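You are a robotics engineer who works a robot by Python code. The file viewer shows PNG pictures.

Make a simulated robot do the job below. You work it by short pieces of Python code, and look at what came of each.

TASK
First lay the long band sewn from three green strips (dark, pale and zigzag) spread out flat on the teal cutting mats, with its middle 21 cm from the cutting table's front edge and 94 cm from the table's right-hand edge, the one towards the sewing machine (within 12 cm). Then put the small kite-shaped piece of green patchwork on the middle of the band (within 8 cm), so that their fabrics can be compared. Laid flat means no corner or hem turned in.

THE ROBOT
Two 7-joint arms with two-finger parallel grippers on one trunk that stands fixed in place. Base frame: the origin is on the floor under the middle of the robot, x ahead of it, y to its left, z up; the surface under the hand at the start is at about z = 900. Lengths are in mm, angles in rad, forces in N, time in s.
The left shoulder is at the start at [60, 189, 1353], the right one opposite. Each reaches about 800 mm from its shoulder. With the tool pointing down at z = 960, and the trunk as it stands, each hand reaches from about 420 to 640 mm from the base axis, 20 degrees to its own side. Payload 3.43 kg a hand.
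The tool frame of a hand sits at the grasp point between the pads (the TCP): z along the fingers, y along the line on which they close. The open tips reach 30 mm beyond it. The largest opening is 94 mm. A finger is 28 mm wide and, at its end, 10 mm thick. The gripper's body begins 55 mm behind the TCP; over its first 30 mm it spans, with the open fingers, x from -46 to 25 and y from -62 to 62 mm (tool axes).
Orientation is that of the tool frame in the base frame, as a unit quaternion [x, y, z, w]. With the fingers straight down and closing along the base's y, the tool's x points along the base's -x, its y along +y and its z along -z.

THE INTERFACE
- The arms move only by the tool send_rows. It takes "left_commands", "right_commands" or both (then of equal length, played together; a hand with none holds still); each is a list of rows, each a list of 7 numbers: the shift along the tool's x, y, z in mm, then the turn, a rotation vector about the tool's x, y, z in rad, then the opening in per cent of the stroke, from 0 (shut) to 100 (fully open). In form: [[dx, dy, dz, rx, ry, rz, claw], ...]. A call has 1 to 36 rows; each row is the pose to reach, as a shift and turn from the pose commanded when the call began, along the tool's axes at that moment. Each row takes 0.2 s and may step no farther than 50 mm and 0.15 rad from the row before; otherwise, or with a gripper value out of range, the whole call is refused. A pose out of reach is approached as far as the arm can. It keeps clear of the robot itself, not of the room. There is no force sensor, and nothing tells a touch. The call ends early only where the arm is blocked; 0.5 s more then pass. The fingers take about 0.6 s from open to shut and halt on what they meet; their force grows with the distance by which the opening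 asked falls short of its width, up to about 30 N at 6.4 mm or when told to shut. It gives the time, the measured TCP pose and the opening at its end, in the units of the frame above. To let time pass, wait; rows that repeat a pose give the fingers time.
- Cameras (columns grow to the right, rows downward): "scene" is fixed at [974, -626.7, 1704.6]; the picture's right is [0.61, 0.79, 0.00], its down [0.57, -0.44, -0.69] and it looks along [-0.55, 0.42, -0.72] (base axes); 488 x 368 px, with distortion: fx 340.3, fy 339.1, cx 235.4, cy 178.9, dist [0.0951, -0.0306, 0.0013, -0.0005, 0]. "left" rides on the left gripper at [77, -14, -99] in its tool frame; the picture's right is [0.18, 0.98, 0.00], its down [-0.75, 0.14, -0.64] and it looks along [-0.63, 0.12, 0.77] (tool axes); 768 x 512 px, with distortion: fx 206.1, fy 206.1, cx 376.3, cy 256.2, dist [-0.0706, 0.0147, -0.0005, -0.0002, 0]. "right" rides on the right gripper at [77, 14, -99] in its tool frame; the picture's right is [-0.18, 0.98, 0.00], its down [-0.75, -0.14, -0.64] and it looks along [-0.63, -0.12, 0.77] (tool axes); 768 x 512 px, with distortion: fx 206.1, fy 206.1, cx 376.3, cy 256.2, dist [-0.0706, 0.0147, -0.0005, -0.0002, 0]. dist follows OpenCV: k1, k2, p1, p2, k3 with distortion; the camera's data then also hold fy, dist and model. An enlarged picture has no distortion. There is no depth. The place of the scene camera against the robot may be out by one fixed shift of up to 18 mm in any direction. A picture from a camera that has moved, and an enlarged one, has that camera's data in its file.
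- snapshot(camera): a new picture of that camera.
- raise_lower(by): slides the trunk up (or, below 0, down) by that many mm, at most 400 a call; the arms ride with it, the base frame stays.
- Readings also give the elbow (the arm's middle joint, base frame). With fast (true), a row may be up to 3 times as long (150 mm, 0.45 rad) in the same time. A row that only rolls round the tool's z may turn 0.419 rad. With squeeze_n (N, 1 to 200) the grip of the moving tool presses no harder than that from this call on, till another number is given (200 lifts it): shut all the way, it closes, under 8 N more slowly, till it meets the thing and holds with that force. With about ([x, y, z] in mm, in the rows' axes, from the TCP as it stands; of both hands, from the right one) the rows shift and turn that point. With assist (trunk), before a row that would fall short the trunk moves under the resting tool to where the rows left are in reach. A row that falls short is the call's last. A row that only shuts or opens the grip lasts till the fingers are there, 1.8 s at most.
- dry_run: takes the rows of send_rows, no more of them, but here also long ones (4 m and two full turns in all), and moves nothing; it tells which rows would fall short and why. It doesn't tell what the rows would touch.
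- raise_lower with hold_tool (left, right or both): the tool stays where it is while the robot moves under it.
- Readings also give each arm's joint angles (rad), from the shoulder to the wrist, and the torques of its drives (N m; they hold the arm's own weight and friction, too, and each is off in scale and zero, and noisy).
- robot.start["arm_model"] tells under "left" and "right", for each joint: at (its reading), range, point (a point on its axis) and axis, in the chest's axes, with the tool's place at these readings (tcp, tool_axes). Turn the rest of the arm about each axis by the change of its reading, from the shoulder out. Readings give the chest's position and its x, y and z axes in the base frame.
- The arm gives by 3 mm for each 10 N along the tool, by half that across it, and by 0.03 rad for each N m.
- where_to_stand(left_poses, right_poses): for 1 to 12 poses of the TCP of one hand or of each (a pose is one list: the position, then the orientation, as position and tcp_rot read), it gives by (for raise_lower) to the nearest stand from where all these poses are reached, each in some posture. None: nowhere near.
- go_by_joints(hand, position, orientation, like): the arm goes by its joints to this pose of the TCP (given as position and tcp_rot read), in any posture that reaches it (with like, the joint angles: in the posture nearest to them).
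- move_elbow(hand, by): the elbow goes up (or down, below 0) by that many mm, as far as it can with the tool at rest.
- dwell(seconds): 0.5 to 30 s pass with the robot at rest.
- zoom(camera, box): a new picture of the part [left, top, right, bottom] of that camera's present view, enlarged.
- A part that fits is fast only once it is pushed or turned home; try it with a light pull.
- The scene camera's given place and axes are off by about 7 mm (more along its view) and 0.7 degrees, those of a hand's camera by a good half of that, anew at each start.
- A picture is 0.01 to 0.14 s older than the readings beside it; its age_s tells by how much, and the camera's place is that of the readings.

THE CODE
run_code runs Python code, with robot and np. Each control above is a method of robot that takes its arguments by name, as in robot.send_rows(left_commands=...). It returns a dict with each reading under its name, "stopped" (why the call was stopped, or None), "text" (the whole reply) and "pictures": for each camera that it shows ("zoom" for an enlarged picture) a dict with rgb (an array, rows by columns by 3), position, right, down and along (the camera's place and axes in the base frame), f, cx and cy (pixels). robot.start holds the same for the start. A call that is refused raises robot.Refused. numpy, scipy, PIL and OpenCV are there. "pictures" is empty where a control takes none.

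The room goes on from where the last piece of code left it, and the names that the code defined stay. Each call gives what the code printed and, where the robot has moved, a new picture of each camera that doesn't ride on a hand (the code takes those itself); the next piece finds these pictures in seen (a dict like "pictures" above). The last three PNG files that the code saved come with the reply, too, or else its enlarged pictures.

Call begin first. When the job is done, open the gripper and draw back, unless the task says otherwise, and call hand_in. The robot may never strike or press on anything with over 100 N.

Request:
begin()

```text
The code runs in /workdir/runs/start0.
clock: 0.0
left_position: [346.8, -56.2, 1202.2]
left_tcp_rot: [0.0, 1.0, 0.001, -0.002]
left_grip_width: 93.7
left_joint angles: [-0.707, 0.457, 0.136, 1.918, 0.0, 0.628, 0.707]
left_joint torques: [0.2, -11.89, -7.82, -3.59, -0.05, 0.07, -0.04]
left_elbow: [202.8, 65.4, 1610.3]
right_position: [304.6, -341.4, 1145.5]
right_tcp_rot: [0.0, 1.0, 0.001, -0.001]
right_grip_width: 94.0
right_joint angles: [0.553, 0.12, 0.707, 1.957, 0.0, 0.36, -0.555]
right_joint torques: [0.02, -8.17, -6.97, -2.21, 0.0, 0.05, -0.05]
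right_elbow: [193.3, -271.4, 1593.4]
trunk travel left (down, up): [-925.0, 65.0]
chest position: [3.1, -1.1, 1352.4]
chest axes: [[1.0, 0.0002, -0.0011], [-0.0002, 1.0, 0.0012], [0.0011, -0.0012, 1.0]]
at 0 s; pictures: scene
```

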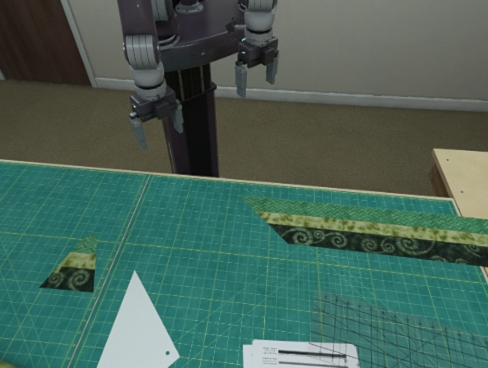

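```python
from PIL import Image
import cv2, json
print(robot.start.keys())
for k,v in robot.start.items():
    if k not in('pictures',): print(k, v)
P={}
for c in ['scene','left','right']:
    r=robot.snapshot(camera=c)
    p=r['pictures'][c]; P[c]=p
    print(c,{k:v for k,v in p.items() if k!='rgb'})
    im=Image.fromarray(p['rgb'])
    if c=='scene': im=im.resize((im.width*2,im.height*2),Image.LANCZOS)
    im.save(f'{c}.png')
```

```text
dict_keys(['stopped', 'text', 'clock', 'left_position', 'left_tcp_rot', 'left_grip_width', 'left_joint angles', 'left_joint torques', 'left_elbow', 'right_position', 'right_tcp_rot', 'right_grip_width', 'right_joint angles', 'right_joint torques', 'right_elbow', 'trunk travel left (down, up)', 'chest position', 'chest axes', 'pictures', 'arm_model'])
stopped None
text clock: 0.0
left_position: [346.8, -56.2, 1202.2]
left_tcp_rot: [0.0, 1.0, 0.001, -0.002]
left_grip_width: 93.7
left_joint angles: [-0.707, 0.457, 0.136, 1.918, 0.0, 0.628, 0.707]
left_joint torques: [0.2, -11.89, -7.82, -3.59, -0.05, 0.07, -0.04]
left_elbow: [202.8, 65.4, 1610.3]
right_position: [304.6, -341.4, 1145.5]
right_tcp_rot: [0.0, 1.0, 0.001, -0.001]
right_grip_width: 94.0
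right_joint angles: [0.553, 0.12, 0.707, 1.957, 0.0, 0.36, -0.555]
right_joint torques: [0.02, -8.17, -6.97, -2.21, 0.0, 0.05, -0.05]
right_elbow: [193.3, -271.4, 1593.4]
trunk travel left (down, up): [-925.0, 65.0]
chest position: [3.1, -1.1, 1352.4]
chest axes: [[1.0, 0.0002, -0.0011], [-0.0002, 1.0, 0.0012], [0.0011, -0.0012, 1.0]]
clock 0.0
left_position [346.8, -56.2, 1202.2]
left_tcp_rot [0.0, 1.0, 0.001, -0.002]
left_grip_width 93.7
left_joint angles [-0.707, 0.457, 0.136, 1.918, 0.0, 0.628, 0.707]
left_joint torques [0.2, -11.89, -7.82, -3.59, -0.05, 0.07, -0.04]
left_elbow [202.8, 65.4, 1610.3]
right_position [304.6, -341.4, 1145.5]
right_tcp_rot [0.0, 1.0, 0.001, -0.001]
right_grip_width 94.0
right_joint angles [0.553, 0.12, 0.707, 1.957, 0.0, 0.36, -0.555]
right_joint torques [0.02, -8.17, -6.97, -2.21, 0.0, 0.05, -0.05]
right_elbow [193.3, -271.4, 1593.4]
trunk travel left (down, up) [-925.0, 65.0]
chest position [3.1, -1.1, 1352.4]
chest axes [[1.0, 0.0002, -0.0011], [-0.0002, 1.0, 0.0012], [0.0011, -0.0012, 1.0]]
arm_model {'left': {'at': [-0.70703, 0.45763, 0.13631, 1.91881, 0.0, 0.62884, 0.70721], 'range': [[-2.25147, 2.25147], [-0.31416, 2.70526], [-0.45379, 1.65806], [0.03491, 2.56563], [-2.86234, 2.86234], [-2.00713, 0.95993], [-3.00197, 3.00197]], 'point': [[58.7, 190.3, -99.8], [58.6, 190.4, 0.2], [111.7, 145.0, 142.8], [201.0, 68.8, 255.1], [261.1, 17.4, 205.7], [343.5, -53.0, 57.1], [343.6, -53.1, -12.9]], 'axis': [[-0.0011, 0.0012, 1.0], [0.6496, 0.7603, -0.0002], [0.6496, 0.7603, -0.0002], [0.6496, 0.7603, -0.0002], [-0.4482, 0.3831, 0.8077], [0.6496, 0.7603, -0.0002], [-0.0012, 0.0013, 1.0]], 'slides': [False, False, False, False, False, False, False], 'tcp': [343.8, -53.3, -147.9], 'tool_axes': [[-1.0, -0.0002, -0.0012], [-0.0002, 1.0, -0.0013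], [0.0012, -0.0013, -1.0]]}, 'right': {'at': [0.55397, 0.11956, 0.70616, 1.95651, -0.00017, 0.35954, -0.55432], 'range': [[-2.25147, 2.25147], [-0.31416, 2.70526], [-0.45379, 1.65806], [0.03491, 2.56563], [-2.86234, 2.86234], [-2.00713, 0.95993], [-3.00197, 3.00197]], 'point': [[58.7, -187.4, -99.3], [58.6, -187.3, 0.7], [74.5, -197.0, 158.3], [193.6, -270.7, 240.7], [247.2, -303.9, 172.0], [302.4, -338.1, -0.1], [302.5, -338.2, -70.1]], 'axis': [[0.0011, -0.0012, -1.0], [0.5261, 0.8504, -0.0004], [0.5261, 0.8504, -0.0004], [0.5261, 0.8504, -0.0004], [0.3001, -0.1862, -0.9356], [0.5261, 0.8504, -0.0005], [0.001, -0.0012, -1.0]], 'slides': [False, False, False, False, False, False, False], 'tcp': [302.6, -338.4, -205.1], 'tool_axes': [[-1.0, -0.0003, -0.001], [-0.0003, 1.0, -0.0012], [0.001, -0.0012, -1.0]]}}
scene {'position': array([ 974. , -626.7, 1704.6]), 'right': array([0.6107, 0.7919, 0.    ]), 'down': array([ 0.5721, -0.4412, -0.6914]), 'along': array([-0.5475,  0.4222, -0.7225]), 'f': 340.3, 'cx': 235.4, 'cy': 178.9, 'fy': 339.1, 'dist': array([ 0.0951, -0.0306,  0.0013, -0.0005,  0.    ]), 'model': 'radial', 'age_s': 0.064}
left {'position': array([ 269.1,  -71. , 1304.9]), 'right': array([-0.1837,  0.983 ,  0.0014]), 'down': array([0.7549, 0.1401, 0.6407]), 'along': array([ 0.6296,  0.1187, -0.7678]), 'f': 206.1, 'cx': 376.3, 'cy': 256.2, 'fy': 206.1, 'dist': array([-0.0706,  0.0147, -0.0005, -0.0002,  0.    ]), 'model': 'radial', 'age_s': 0.03}
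right {'position': array([ 228.1, -326.9, 1246. ]), 'right': array([0.1836, 0.983 , 0.0018]), 'down': array([ 0.7545, -0.1422,  0.6407]), 'along': array([ 0.6301, -0.1163, -0.7677]), 'f': 206.1, 'cx': 376.3, 'cy': 256.2, 'fy': 206.1, 'dist': array([-0.0706,  0.0147, -0.0005, -0.0002,  0.    ]), 'model': 'radial', 'age_s': 0.033}
at 0 s; pictures: scene.png, left.png, right.png
```

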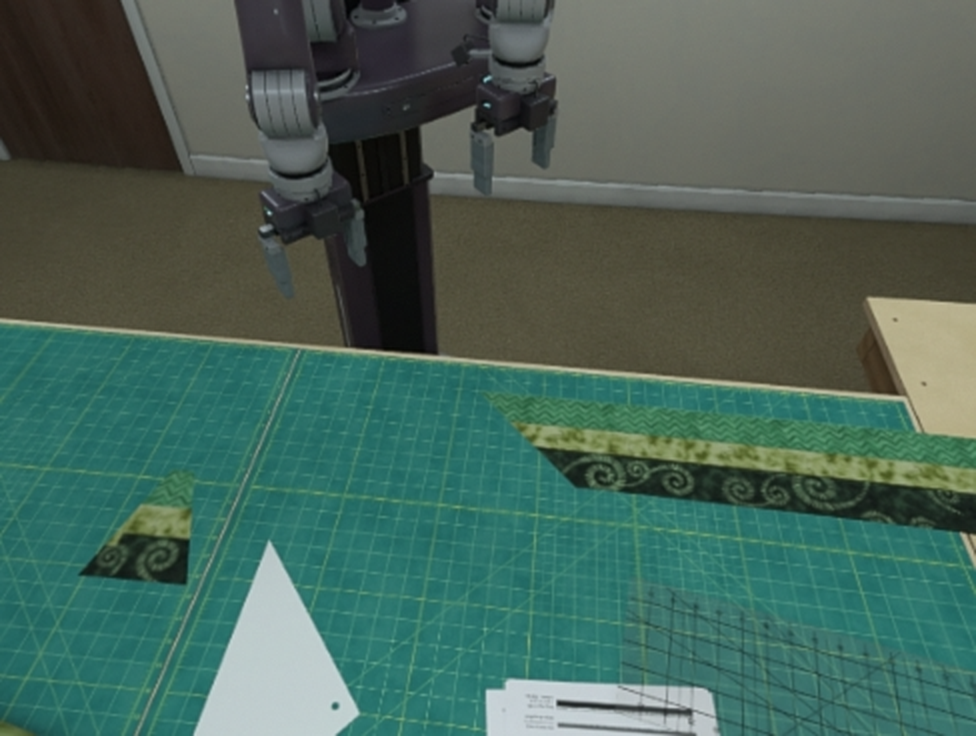

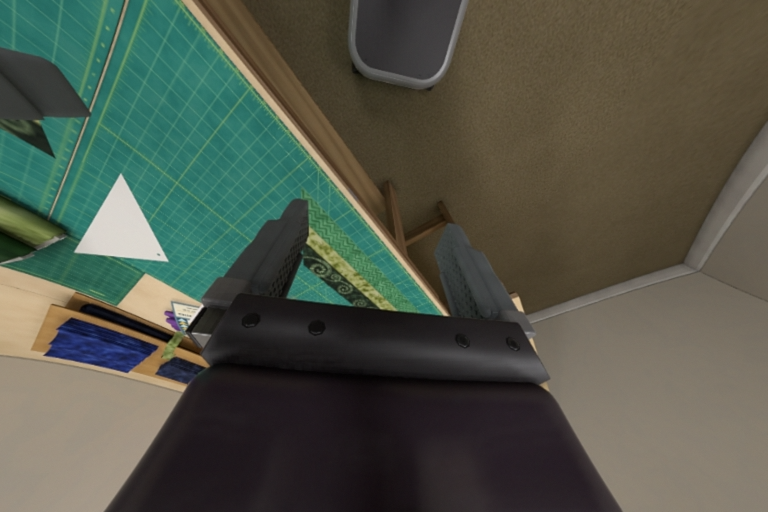

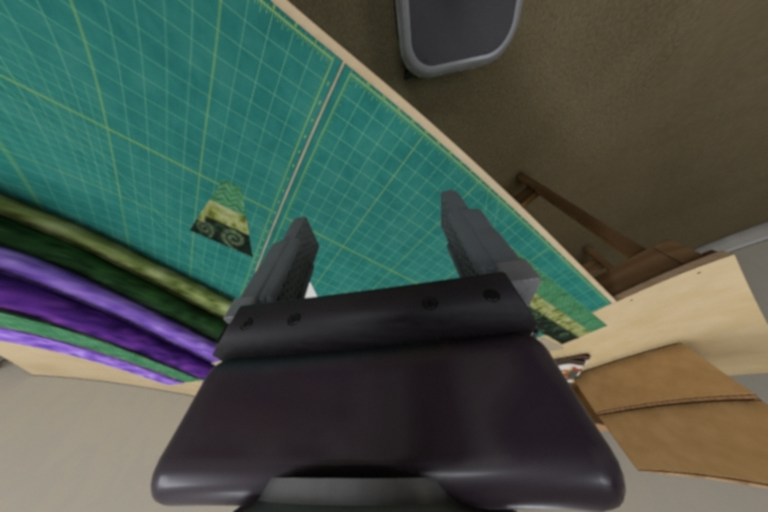

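```python
from scipy.spatial.transform import Rotation as Rot
def Kd(p):
    K=np.array([[p['f'],0,p['cx']],[0,p.get('fy',p['f']),p['cy']],[0,0,1.]])
    d=np.array(p.get('dist',np.zeros(5)),float)
    return K,d
def camR(p):
    R=np.array([p['right'],p['down'],p['along']],float)
    u,s,vt=np.linalg.svd(R); return u@vt
def ray(p,uv):
    K,d=Kd(p)
    uv=np.array(uv,float).reshape(-1,1,2)
    n=cv2.undistortPointsIter(uv,K,d,None,None,(cv2.TERM_CRITERIA_COUNT|cv2.TERM_CRITERIA_EPS,100,1e-9)).reshape(-1,2)
    v=np.c_[n,np.ones(len(n))]@camR(p)
    return v/np.linalg.norm(v,axis=1)[:,None]
def px2w(p,uv,z=900):
    v=ray(p,uv); o=np.array(p['position'],float)
    t=(z-o[2])/v[:,2]
    return o+v*t[:,None]
def w2px(p,X):
    K,d=Kd(p); X=np.array(X,float).reshape(-1,3)
    c=(X-np.array(p['position']))@camR(p).T
    zc=np.where(c[:,2]>1e-3,c[:,2],np.nan)
    x=c[:,0]/zc;y=c[:,1]/zc; r2=x*x+y*y
    k1,k2,p1,p2,k3=d
    f=1+k1*r2+k2*r2**2+k3*r2**3
    xd=x*f+2*p1*x*y+p2*(r2+2*x*x); yd=y*f+p1*(r2+2*y*y)+2*p2*x*y
    out=np.c_[K[0,0]*xd+K[0,2],K[1,1]*yd+K[1,2]]
    out[r2>(9 if k1<=0 else 1.6)]=np.nan
    return out
def ortho(p,xr=(-200,1400),yr=(-1100,1100),z=900,s=2.0,grid=100):
    # image: up = +x, left = +y
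    xs=np.arange(xr[1],xr[0],-s); ys=np.arange(yr[1],yr[0],-s)
    Y,X=np.meshgrid(ys,xs)
    uv=w2px(p,np.c_[X.ravel(),Y.ravel(),np.full(X.size,z)])
    uv=np.nan_to_num(uv,nan=-100).astype(np.float32)
    im=cv2.remap(p['rgb'],uv[:,0].reshape(X.shape),uv[:,1].reshape(X.shape),cv2.INTER_CUBIC)
    if grid:
        for x in range(int(np.ceil(xr[0]/grid))*grid,xr[1],grid):
            r=int((xr[1]-x)/s); cv2.putText(im,str(x),(2,r),0,0.4,(255,255,0),1)
            for y in range(int(np.ceil(yr[0]/grid))*grid,yr[1],grid):
                c=int((yr[1]-y)/s); cv2.drawMarker(im,(c,r),(255,80,80),cv2.MARKER_CROSS,5,1)
        for y in range(int(np.ceil(yr[0]/grid))*grid,yr[1],grid):
            c=int((yr[1]-y)/s); cv2.putText(im,str(y),(c-12,12),0,0.4,(255,255,0),1)
    return im
def save(im,n): Image.fromarray(im).save(n)
for c in P: save(ortho(P[c]),f'o_{c}.png')
print(px2w(P['scene'],np.array([[0,320],[906,398],[975,560],[483,392],[575,486],[80,574],[187,583],[194,472],[172,470]])/2))
```

```text
[[-184.05931839 -722.91465767  900.        ]
 [ 830.01337108  311.09038885  900.        ]
 [1016.30418246  124.49028892  900.        ]
 [ 434.5899725  -186.68621595  900.        ]
 [ 646.404241   -192.58846372  900.        ]
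 [ 362.85622145 -758.17803103  900.        ]
 [ 454.7153604  -663.04194818  900.        ]
 [ 303.77489971 -595.09000032  900.        ]
 [ 281.98409662 -617.19967148  900.        ]]
at 0 s; pictures: o_scene.png, o_left.png, o_right.png
```

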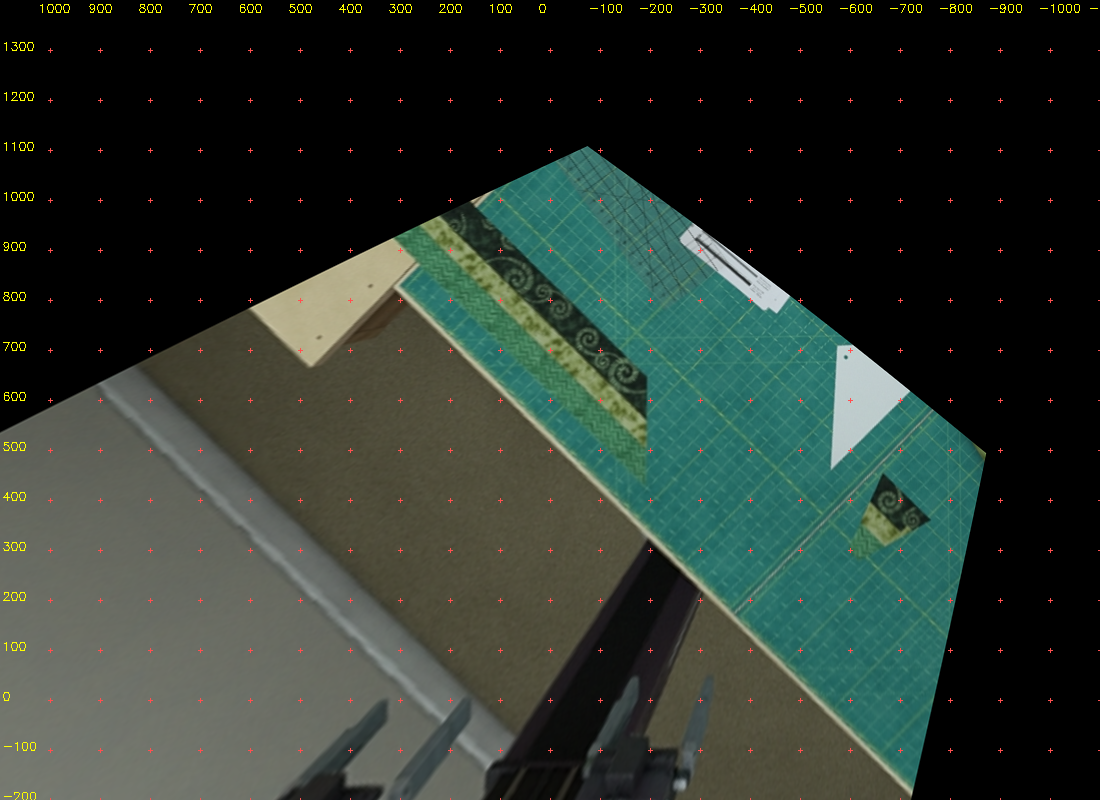

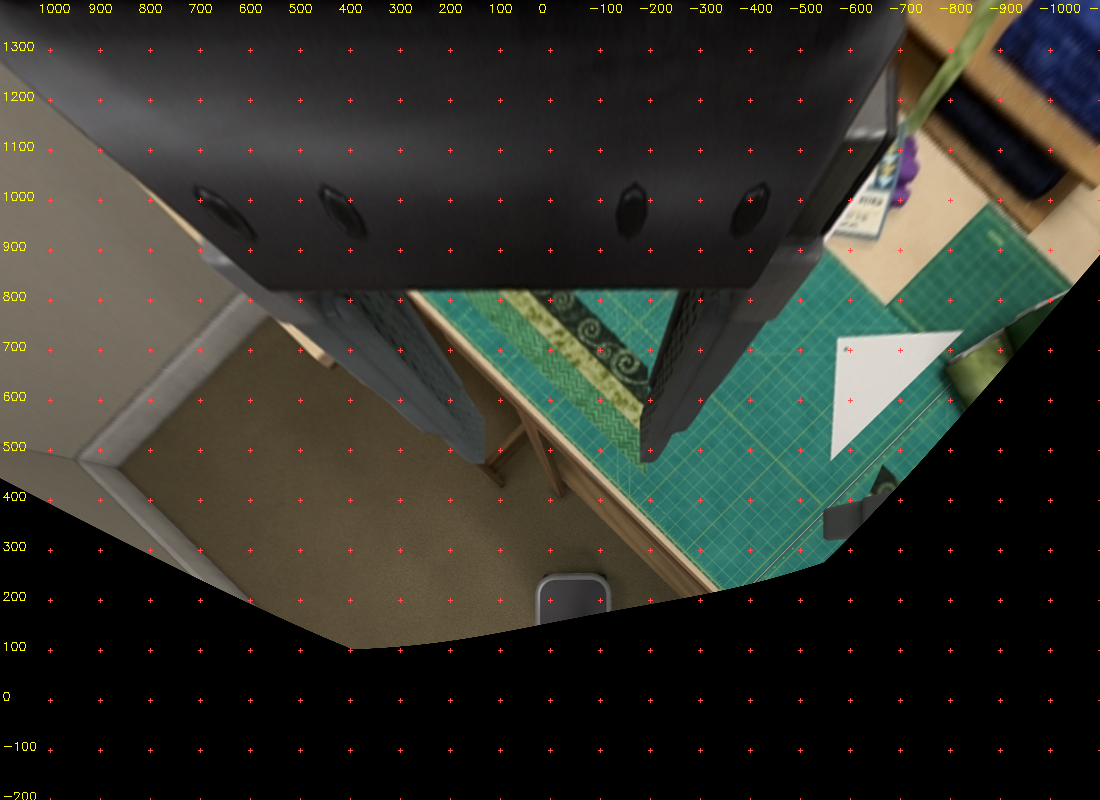

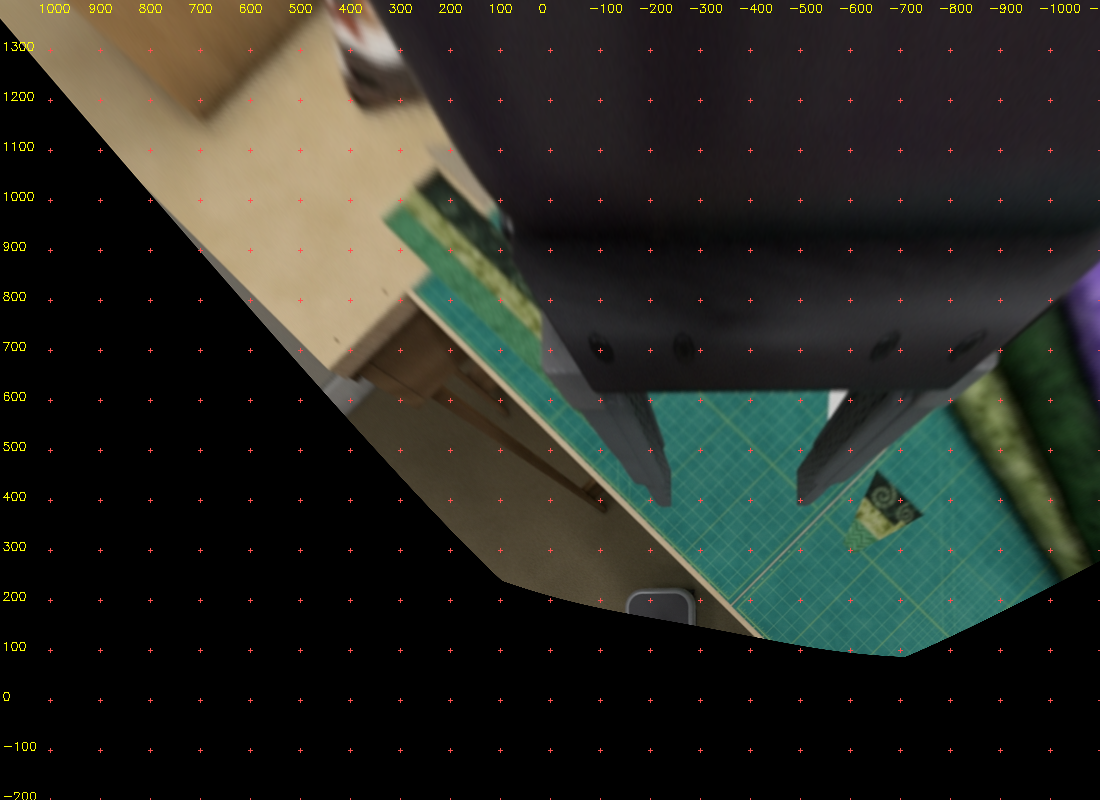

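```python
from scipy.spatial.transform import Slerp
last=robot.start
cmd={h:[np.array(last[h+'_position'],float),Rot.from_quat(last[h+'_tcp_rot']),100.] for h in('left','right')}
def upd(r):
    global last
    last=r
    return r
def sync(h,r=None):
    r=r or last
    cmd[h][0]=np.array(r[h+'_position'],float); cmd[h][1]=Rot.from_quat(r[h+'_tcp_rot'])
def ori(yaw=0,pitch=0,roll=0):
    # fingers down; yaw about base z (deg), pitch: fingers swing toward heading, roll about the tool z
    return Rot.from_euler('z',yaw,degrees=True)*Rot.from_euler('y',-pitch,degrees=True)*Rot.from_quat([0,1,0,0])*Rot.from_euler('z',roll,degrees=True)
def interp(p0,R0,g0,wps,step=30,astep=0.1):
    out=[]
    for (p,R,g) in wps:
        p=p0 if p is None else np.array(p,float); R=R0 if R is None else R; g=g0 if g is None else g
        n=max(1,int(np.ceil(np.linalg.norm(p-p0)/step)),int(np.ceil((R0.inv()*R).magnitude()/astep)))
        rv=(R0.inv()*R).as_rotvec()
        for i in range(1,n+1):
            t=i/n; out.append((p0+(p-p0)*t,R0*Rot.from_rotvec(rv*t),g0+(g-g0)*t))
        p0,R0,g0=p,R,g
    return out
def torows(h,poses):
    p0,R0,_=cmd[h]
    return [list(map(float,R0.inv().apply(p-p0)))+list(map(float,(R0.inv()*R).as_rotvec()))+[float(g)] for p,R,g in poses]
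def status(r=None):
    r=r or last
    for h in('left','right'):
        R=Rot.from_quat(r[h+'_tcp_rot'])
        print(h,np.round(r[h+'_position'],1),'cmd',np.round(cmd[h][0],1),'z',np.round(R.apply([0,0,1]),2),'y',np.round(R.apply([0,1,0]),2),'dR %.3f'%(R.inv()*cmd[h][1]).magnitude(),'w',r[h+'_grip_width'],'q',r[h+'_joint angles'])
    print('chest',r['chest position'],'t',r['clock'])
def play(poses,**kw):
    # poses: dict hand-> list of (p,R,g)
    n=max(len(v) for v in poses.values())
    poses={h:v+[v[-1]]*(n-len(v)) for h,v in poses.items()}
    for i in range(0,n,36):
        a={h+'_commands':torows(h,v[i:i+36]) for h,v in poses.items()}
        r=upd(robot.send_rows(**a,**kw))
        for h,v in poses.items(): cmd[h]=list(v[i:i+36][-1])
        if r['stopped']:
            print('STOPPED',r['stopped']); print(r['text'])
            for h in poses: sync(h)
            return r
    return r
def move(h,p=None,R=None,g=None,step=30,astep=0.1,**kw):
    return play({h:interp(*cmd[h],[(p,R,g)],step,astep)},**kw)
def path(h,wps,step=30,astep=0.1,**kw):
    return play({h:interp(*cmd[h],wps,step,astep)},**kw)
def dry(h,wps):
    ps=interp(*cmd[h],wps,1e9,1.0)
    r=robot.dry_run(**{h+'_commands':torows(h,ps)})
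    print(r['text']); return r
def snap(c,name=None):
    p=robot.snapshot(camera=c)['pictures'][c]; P[c]=p
    if name: save(p['rgb'] if c=='scene' else p['rgb'][::-1,::-1].copy(),name)
    return p
dry('left',[([420,120,1300],ori(20,55),None)])
```

```text
every row is in reach
at 0 s; pictures: scene
```

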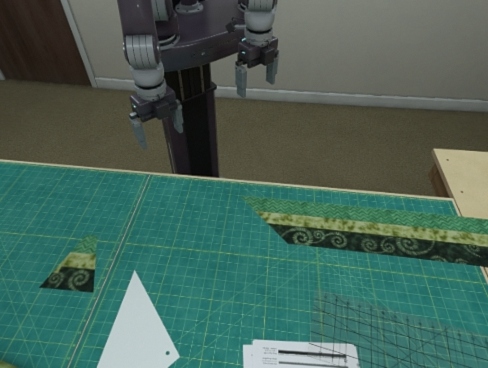

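```python
move('left',[480,100,1300],ori(10,50)); status()
snap('left','l1.png'); save(ortho(P['left'],xr=(0,2000),yr=(-1000,1200)),'l1o.png')
```

```text
left [ 476.5  102.1 1302.6] cmd [ 480.  100. 1300.] z [ 0.76  0.13 -0.64] y [-0.17  0.99 -0.  ] dR 0.005 w 93.7 q [-0.408, -0.166, 0.742, 1.899, -1.829, 0.45, 2.253]
right [ 304.3 -340.9 1145.6] cmd [ 304.6 -341.4 1145.5] z [-0.  0. -1.] y [0. 1. 0.] dR 0.000 w 94.0 q [0.555, 0.122, 0.707, 1.955, 0.002, 0.361, -0.557]
chest [2.0, -0.7, 1353.3] t 3.1
at 3 s; pictures: scene, l1.png, l1o.png
```

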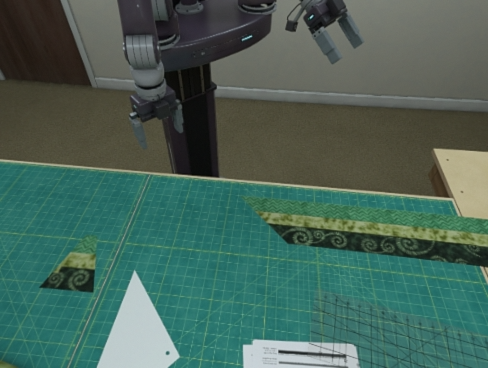

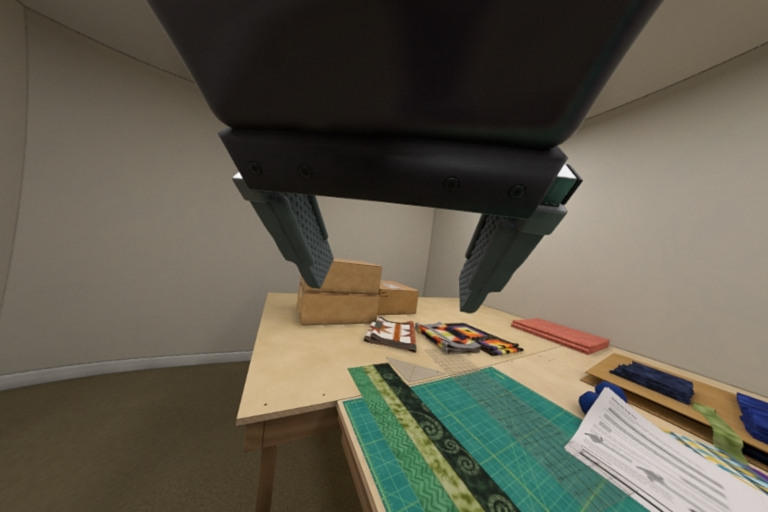

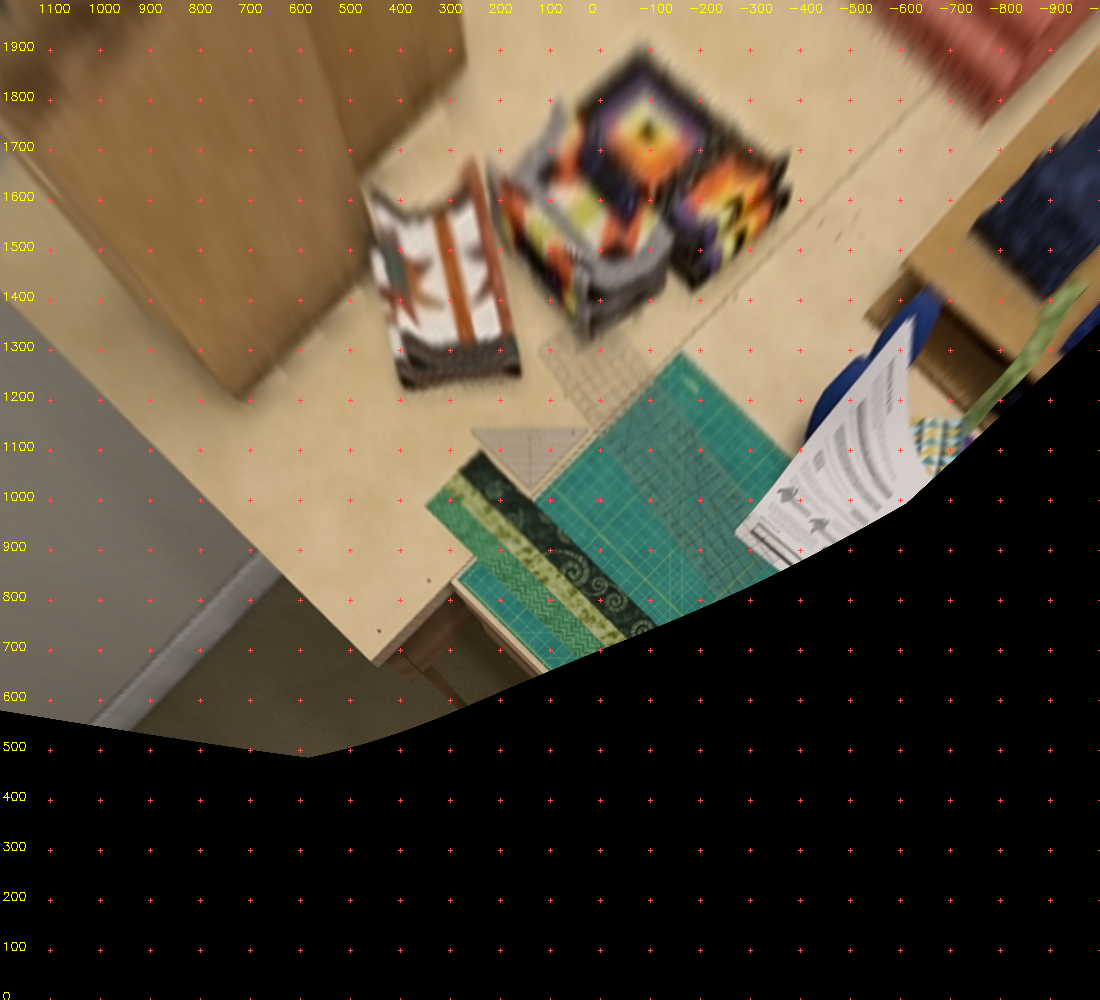

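```python
r=dry('right',[([300,-400,1300],ori(-45,20),None),([200,-560,1330],ori(-100,45),None)])
if 'every row' in r['text']:
    path('right',[([300,-400,1300],ori(-45,20),None),([200,-560,1330],ori(-100,45),None)]); status()
    snap('right','r1.png'); save(ortho(P['right'],xr=(-1100,1100),yr=(-2200,0)),'r1o.png')
```

```text
every row is in reach
left [ 476.7  102.5 1303.1] cmd [ 480.  100. 1300.] z [ 0.76  0.13 -0.64] y [-0.17  0.99 -0.  ] dR 0.006 w 93.7 q [-0.407, -0.225, 0.908, 1.803, -1.854, 0.452, 2.278]
right [ 199.7 -560.1 1330.9] cmd [ 200. -560. 1330.] z [-0.12 -0.7  -0.7 ] y [ 0.99 -0.17  0.01] dR 0.008 w 94.0 q [0.948, -0.237, 0.726, 1.897, -1.34, 0.546, 1.927]
chest [1.1, -1.0, 1369.7] t 7.7
at 8 s; pictures: scene, r1.png, r1o.png
```

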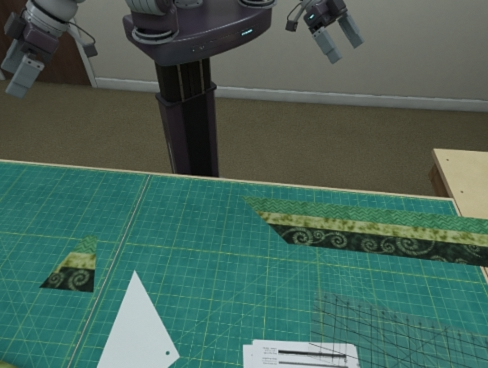

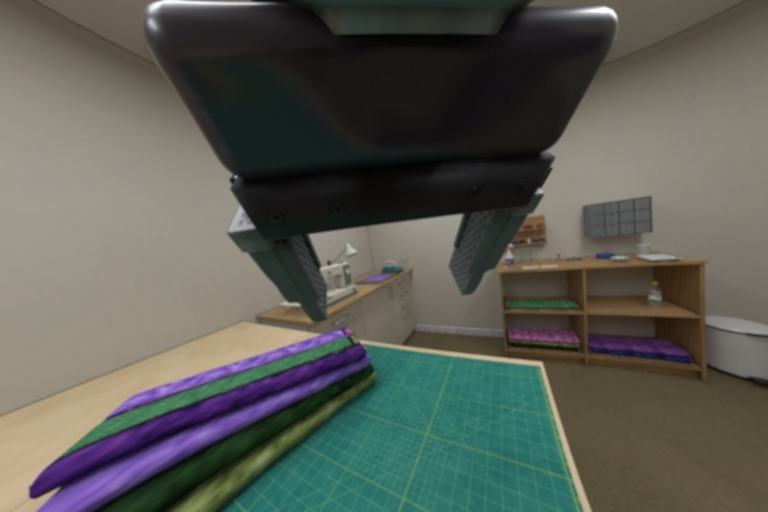

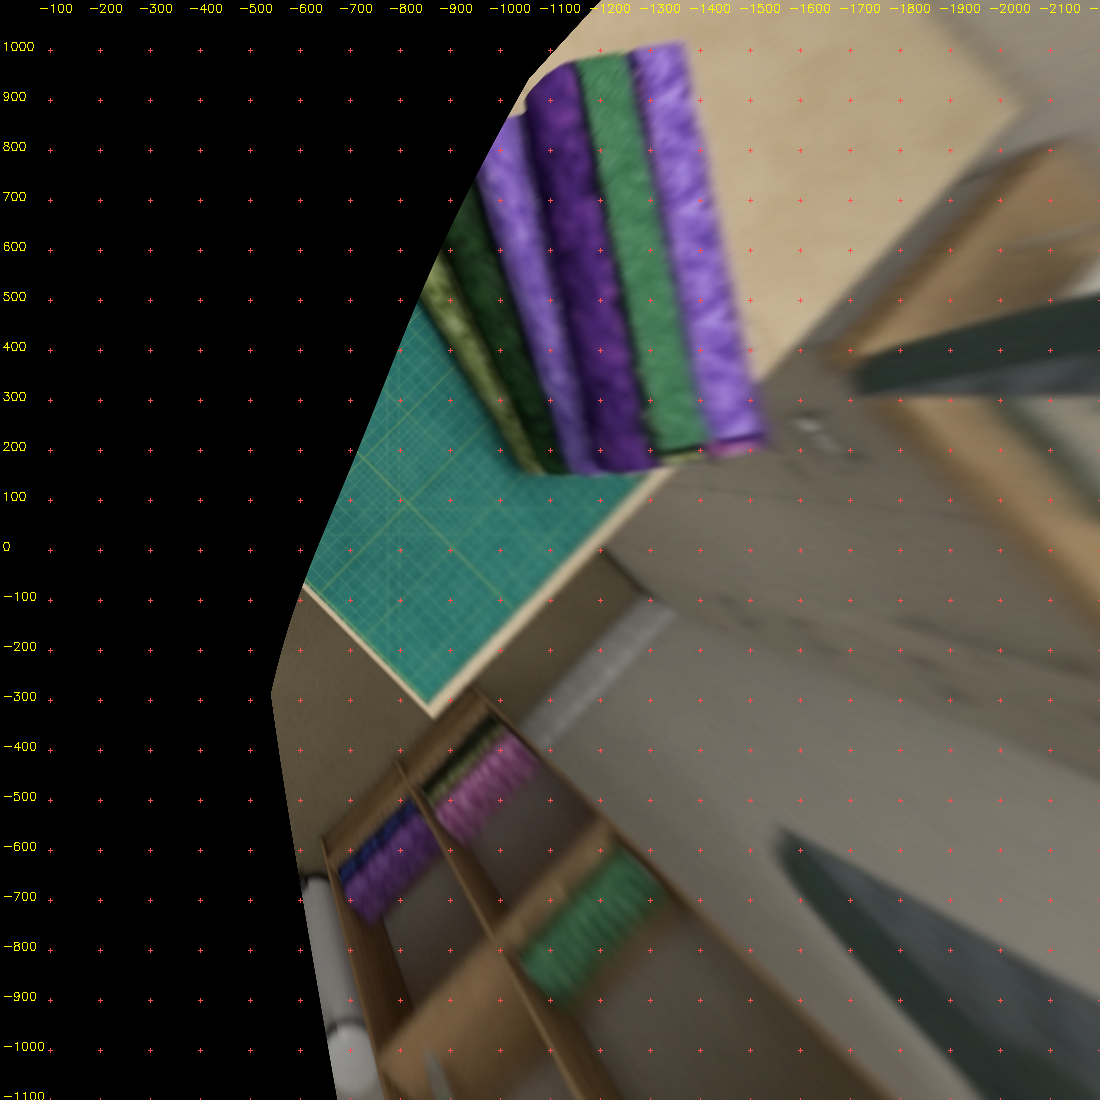

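```python
C0=np.array([-335.,-865.]); ang=np.radians(44.9)
def setT(c,a):
    global C0,E,N,ang
    C0=np.array(c,float); ang=a; E=np.array([np.cos(a),np.sin(a)]); N=np.array([np.sin(a),-np.cos(a)])
setT(C0,ang)
def T(u,v,z): return np.r_[C0+u*E+v*N,z]
def toT(X):
    X=np.atleast_2d(X); d=X[:,:2]-C0
    return np.c_[d@E,d@N]
def tortho(p,ur=(-100,1900),vr=(-100,800),z=900,s=2.0,grid=100):
    us=np.arange(ur[1],ur[0],-s); vs=np.arange(vr[1],vr[0],-s)
    U,V=np.meshgrid(us,vs)
    X=C0+U.reshape(-1,1)*E+V.reshape(-1,1)*N
    uv=w2px(p,np.c_[X,np.full(len(X),z)])
    uv=np.nan_to_num(uv,nan=-100).astype(np.float32)
    im=cv2.remap(p['rgb'],uv[:,0].reshape(U.shape),uv[:,1].reshape(U.shape),cv2.INTER_CUBIC)
    if grid:
        for v in range(int(np.ceil(vr[0]/grid))*grid,vr[1],grid):
            r=int((vr[1]-v)/s); cv2.putText(im,str(v),(2,r),0,0.4,(255,255,0),1)
            for u in range(int(np.ceil(ur[0]/grid))*grid,ur[1],grid):
                c=int((ur[1]-u)/s); cv2.drawMarker(im,(c,r),(255,80,80),cv2.MARKER_CROSS,5,1)
        for u in range(int(np.ceil(ur[0]/grid))*grid,ur[1],grid):
            c=int((ur[1]-u)/s); cv2.putText(im,str(u),(c-12,12),0,0.4,(255,255,0),1)
    return im
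views={'l1':P['left'],'r1':P['right'],'s0':P['scene']}
w=[([60,-600,1250],ori(-110,15),None)]
r=dry('right',w)
if 'every row' in r['text']:
    path('right',w); status()
    views['r2']=snap('right','r2.png'); save(tortho(P['right'],ur=(-100,1000),vr=(-100,800),s=1),'r2o.png')
```

```text
every row is in reach
left [ 477.5  101.8 1301.9] cmd [ 480.  100. 1300.] z [ 0.76  0.13 -0.64] y [-0.17  0.99 -0.  ] dR 0.007 w 93.7 q [-0.405, -0.243, 0.955, 1.775, -1.859, 0.45, 2.283]
right [  58.4 -598.8 1250.8] cmd [  60. -600. 1250.] z [-0.08 -0.25 -0.97] y [ 0.94 -0.34  0.  ] dR 0.005 w 94.0 q [1.525, 0.335, 0.22, 1.927, -0.236, 0.424, 0.599]
chest [1.3, -0.8, 1375.3] t 10.1
at 10 s; pictures: scene, r2.png, r2o.png
```

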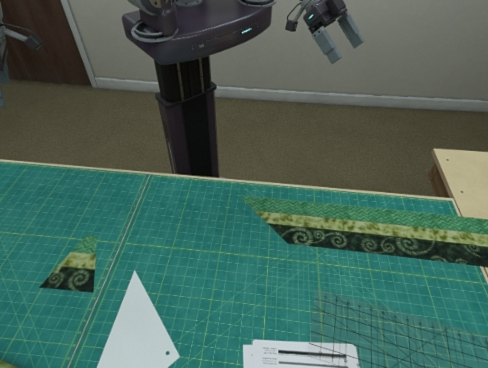

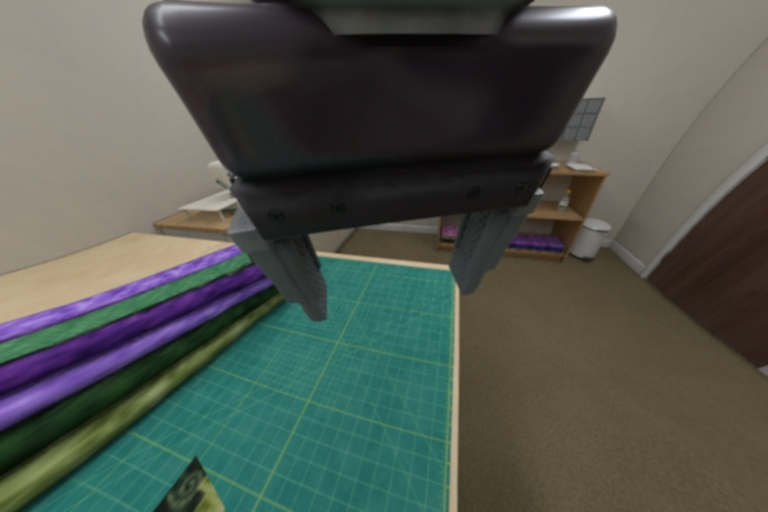

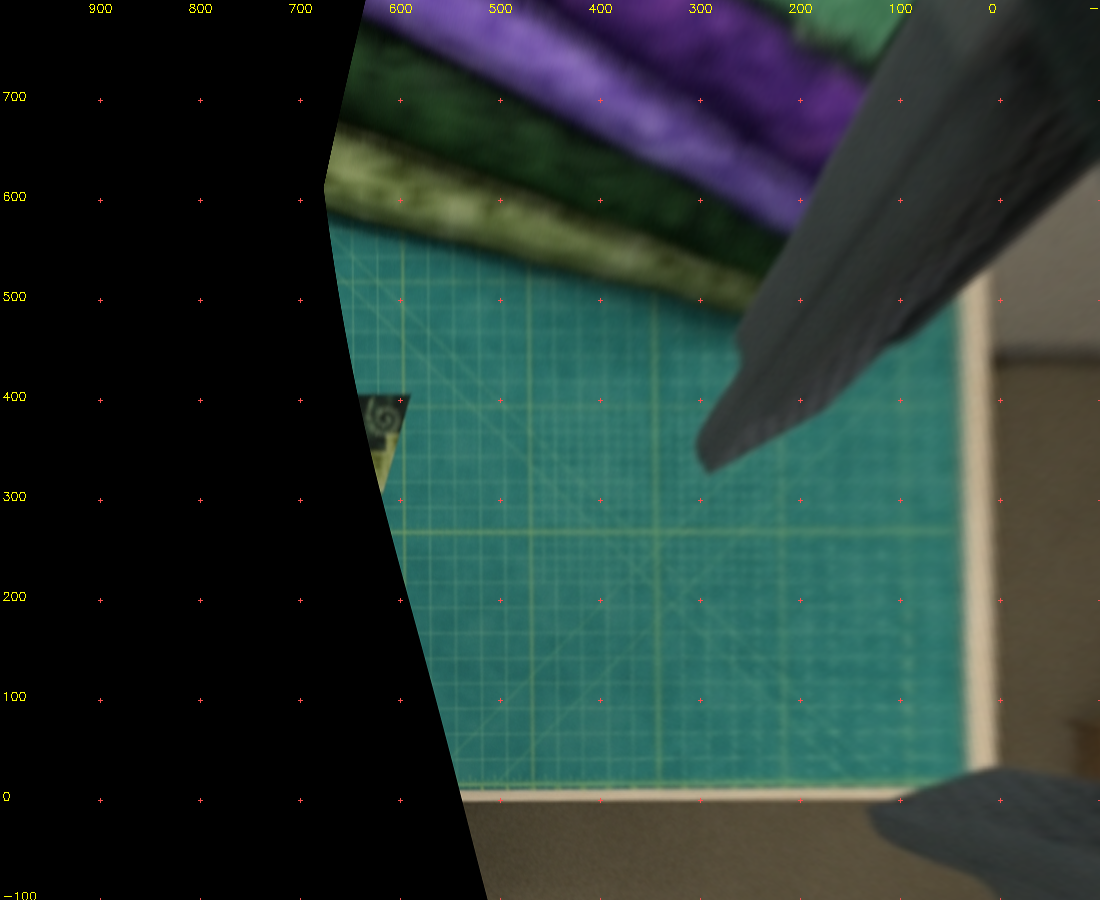

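```python
wr=[(T(680,130,1150),ori(-45,0),None)]
wl=[(T(1250,-30,1200),ori(-45,0),None)]
print(wr[0][0],wl[0][0])
a=dry('right',wr); b=dry('left',wl)
if 'every row' in a['text'] and 'every row' in b['text']:
    play({'right':interp(*cmd['right'],wr),'left':interp(*cmd['left'],wl)}); status()
    views['r3']=snap('right'); save(tortho(P['right'],ur=(300,1300),vr=(-50,600),s=1),'r3o.png')
    views['l3']=snap('left','l3.png'); save(tortho(P['left'],ur=(800,1900),vr=(-50,600),s=1),'l3o.png')
```

```text
[ 238.43439384 -477.09151084 1150.        ] [ 529.24865004   38.58965848 1200.        ]
every row is in reach
every row is in reach
left [ 527.8   40.6 1201.7] cmd [ 529.2   38.6 1200. ] z [ 0. -0. -1.] y [0.71 0.7  0.  ] dR 0.004 w 93.7 q [-0.305, 0.969, -0.243, 1.571, 0.0, 0.843, -0.483]
right [ 236.7 -475.8 1152.5] cmd [ 238.4 -477.1 1150. ] z [ 0. -0. -1.] y [0.71 0.71 0.  ] dR 0.002 w 94.0 q [1.019, 0.476, 0.325, 1.998, 0.007, 0.339, -0.237]
chest [2.0, -2.9, 1374.2] t 13.3
at 13 s; pictures: scene, r3o.png, l3.png, l3o.png
```

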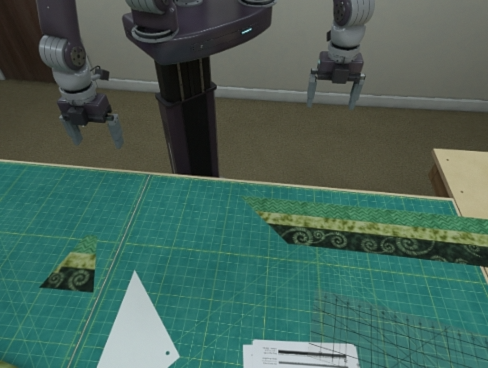

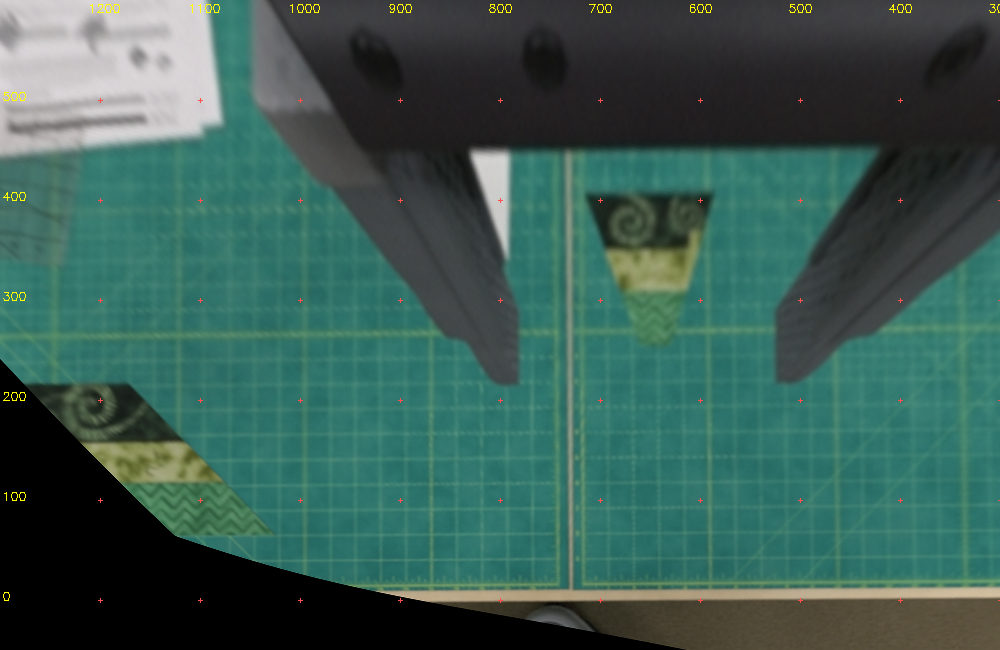

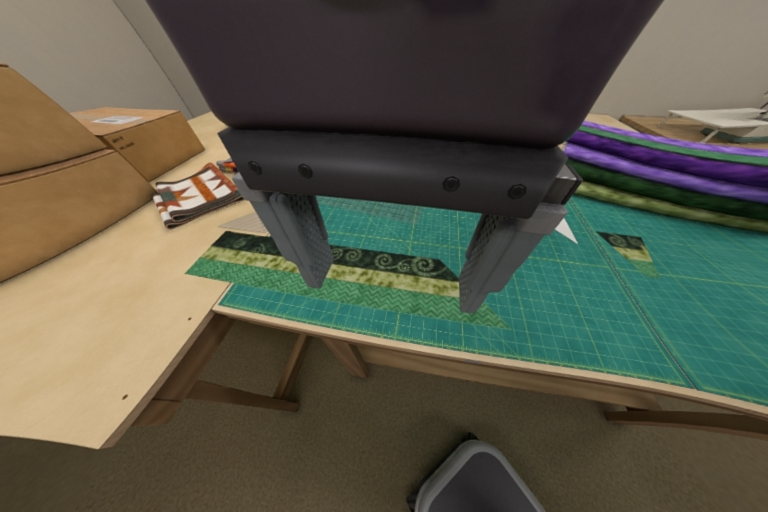

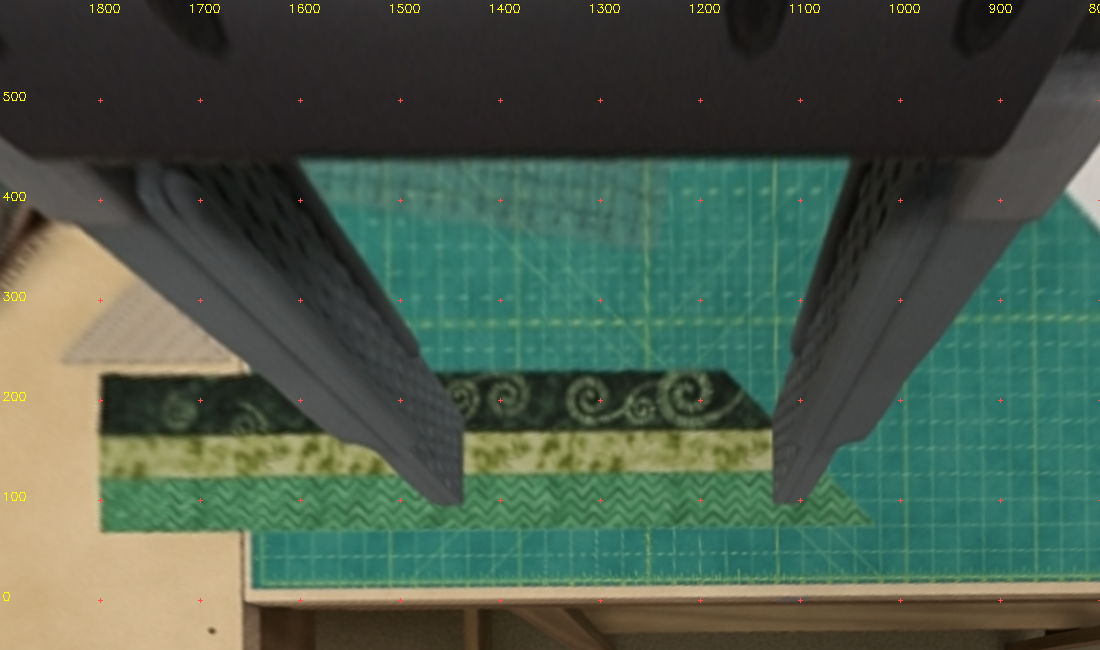

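```python
r=upd(robot.raise_lower(by=-110)); sync('left'); sync('right'); 
cmd['left'][1]=ori(-45); cmd['right'][1]=ori(-45)
status()
pc=np.array([1098.,118.])
wr=[(T(*pc,1040),ori(-91,0),None),(T(*pc,965),None,None)]
wl=[(T(1330,40,1080),ori(-110,15),None)]
a=dry('right',wr+[(T(*pc,925),None,None),(T(900,118,925),None,None),(T(620,175,925),None,None)]); b=dry('left',wl)
if 'every row' in a['text'] and 'every row' in b['text']:
    path('left',wl); path('right',wr); status()
    snap('left','l.png'); snap('right','r.png'); save(tortho(P['right'],ur=(900,1300),vr=(-50,300),s=0.5,grid=50),'ro.png')
```

```text
left [ 527.7   40.4 1092.8] cmd [ 527.7   40.4 1092.8] z [ 0.01 -0.   -1.  ] y [0.71 0.71 0.  ] dR 0.006 w 93.7 q [-0.305, 0.967, -0.244, 1.573, 0.0, 0.84, -0.482]
right [ 238.  -476.8 1042.3] cmd [ 238.  -476.8 1042.3] z [ 0. -0. -1.] y [0.71 0.71 0.  ] dR 0.002 w 94.0 q [1.019, 0.492, 0.3, 2.011, 0.007, 0.333, -0.239]
chest [1.4, -1.4, 1266.8] t 15.2
every row is in reach
left hand would fall short: row 1, 2 (row 1: joint 6 at its end (1 is at the shoulder); short by 3.0 mm and 0.017 rad; no clear posture reaches the last pose from here; it does with the tool turned by [-0.087, -0.244, 0.07] rad about the base axes; with assist the robot looks for a place from which the rows are in reach)
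at 15 s; pictures: scene
```

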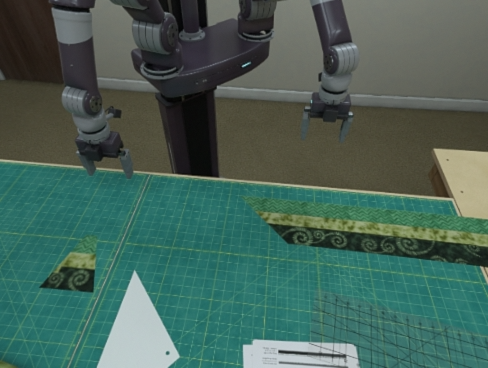

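```python
wl=[(T(1280,-40,1080),ori(-70,0),None)]
b=dry('left',wl)
if 'every row' in b['text']: path('left',wl)
path('right',wr); status()
snap('left','l.png'); snap('right','r.png'); save(tortho(P['right'],ur=(900,1300),vr=(-50,300),s=0.5,grid=50),'ro.png')
```

```text
every row is in reach
left [ 544.    68.6 1079.7] cmd [ 543.4   66.8 1080. ] z [ 0. -0. -1.] y [ 0.94  0.34 -0.  ] dR 0.003 w 93.7 q [-0.244, 1.004, -0.229, 1.522, 0.005, 0.841, -0.981]
right [ 526.3 -171.3  964.4] cmd [ 526.  -173.5  965. ] z [-0. -0. -1.] y [ 1.   -0.02 -0.  ] dR 0.002 w 94.0 q [-0.038, 0.979, 0.201, 1.408, -0.003, 0.552, 1.63]
chest [3.1, -0.5, 1266.1] t 20.5
at 20 s; pictures: scene, l.png, r.png, ro.png
```

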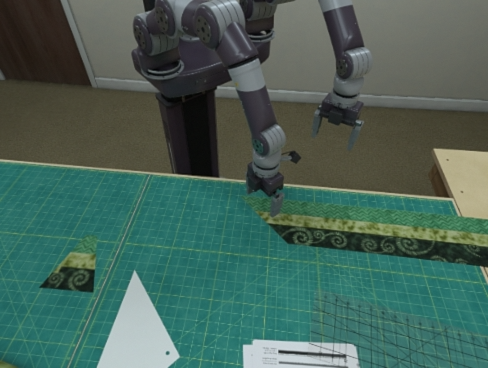

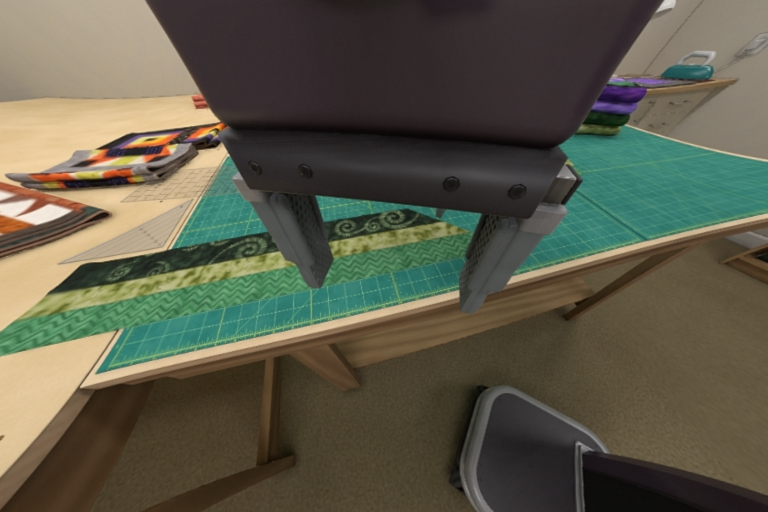

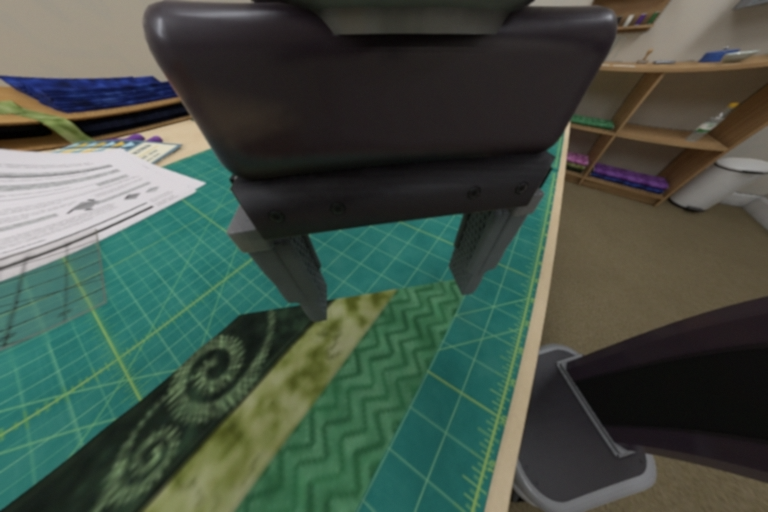

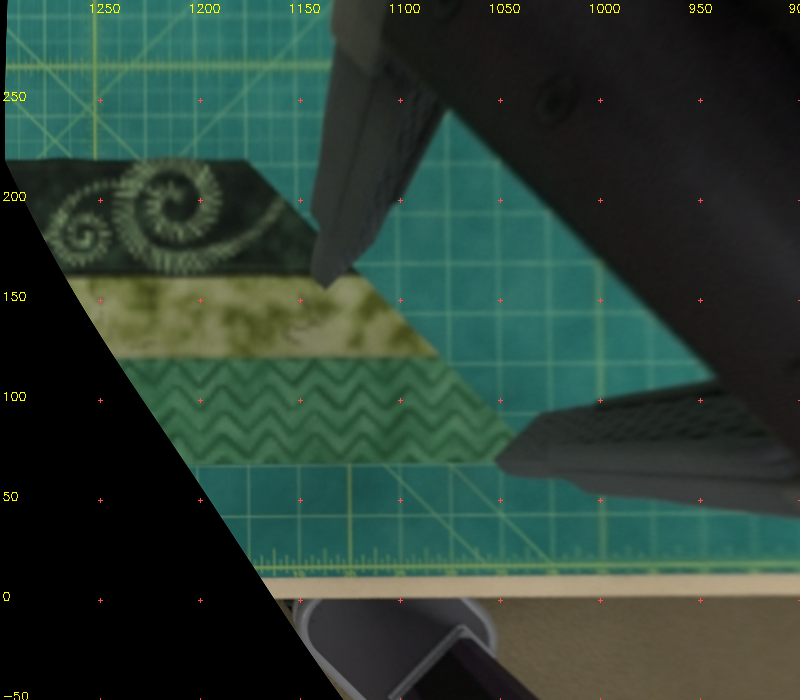

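```python
pc=np.array([1101.,120.])
move('right',T(*pc,938),step=15)
for z in [938,935,933,931,930,929,928]:
    r=move('right',T(*pc,z))
    print(z,r['right_position'],r['right_joint torques'],r['chest position'],np.round(Rot.from_quat(r['right_tcp_rot']).apply([0,0,1]),3))
snap('right','r.png')
```

```text
938 [529.2, -172.0, 938.0] [-0.15, -15.55, -8.27, -2.88, 0.02, 0.03, -0.03] [2.8, -0.5, 1266.0] [ 0.001 -0.001 -1.   ]
935 [530.1, -170.8, 934.4] [-0.49, -15.99, -8.03, -2.76, -0.02, -0.03, 0.0] [2.9, -0.6, 1266.0] [-0.001 -0.001 -1.   ]
933 [530.1, -170.7, 933.1] [-0.26, -15.68, -8.13, -2.8, 0.04, -0.01, -0.04] [2.7, -0.5, 1266.1] [-0.001 -0.001 -1.   ]
931 [529.9, -170.8, 933.0] [0.11, -12.92, -6.93, -2.55, -0.03, 0.0, -0.09] [2.6, -0.3, 1265.6] [-0.001 -0.001 -1.   ]
930 [529.9, -170.8, 933.0] [0.25, -12.06, -6.62, -2.52, 0.0, -0.11, -0.11] [2.3, -0.2, 1265.6] [-0.001 -0.001 -1.   ]
929 [530.0, -170.8, 932.9] [-0.01, -11.34, -6.07, -2.3, -0.04, -0.31, -0.03] [1.9, -0.9, 1265.4] [-0.001 -0.001 -1.   ]
928 [530.0, -170.8, 932.9] [-0.08, -10.39, -5.74, -2.41, -0.06, -0.46, -0.03] [1.5, -0.8, 1265.5] [-0.001 -0.001 -1.   ]
at 24 s; pictures: scene, r.png
```

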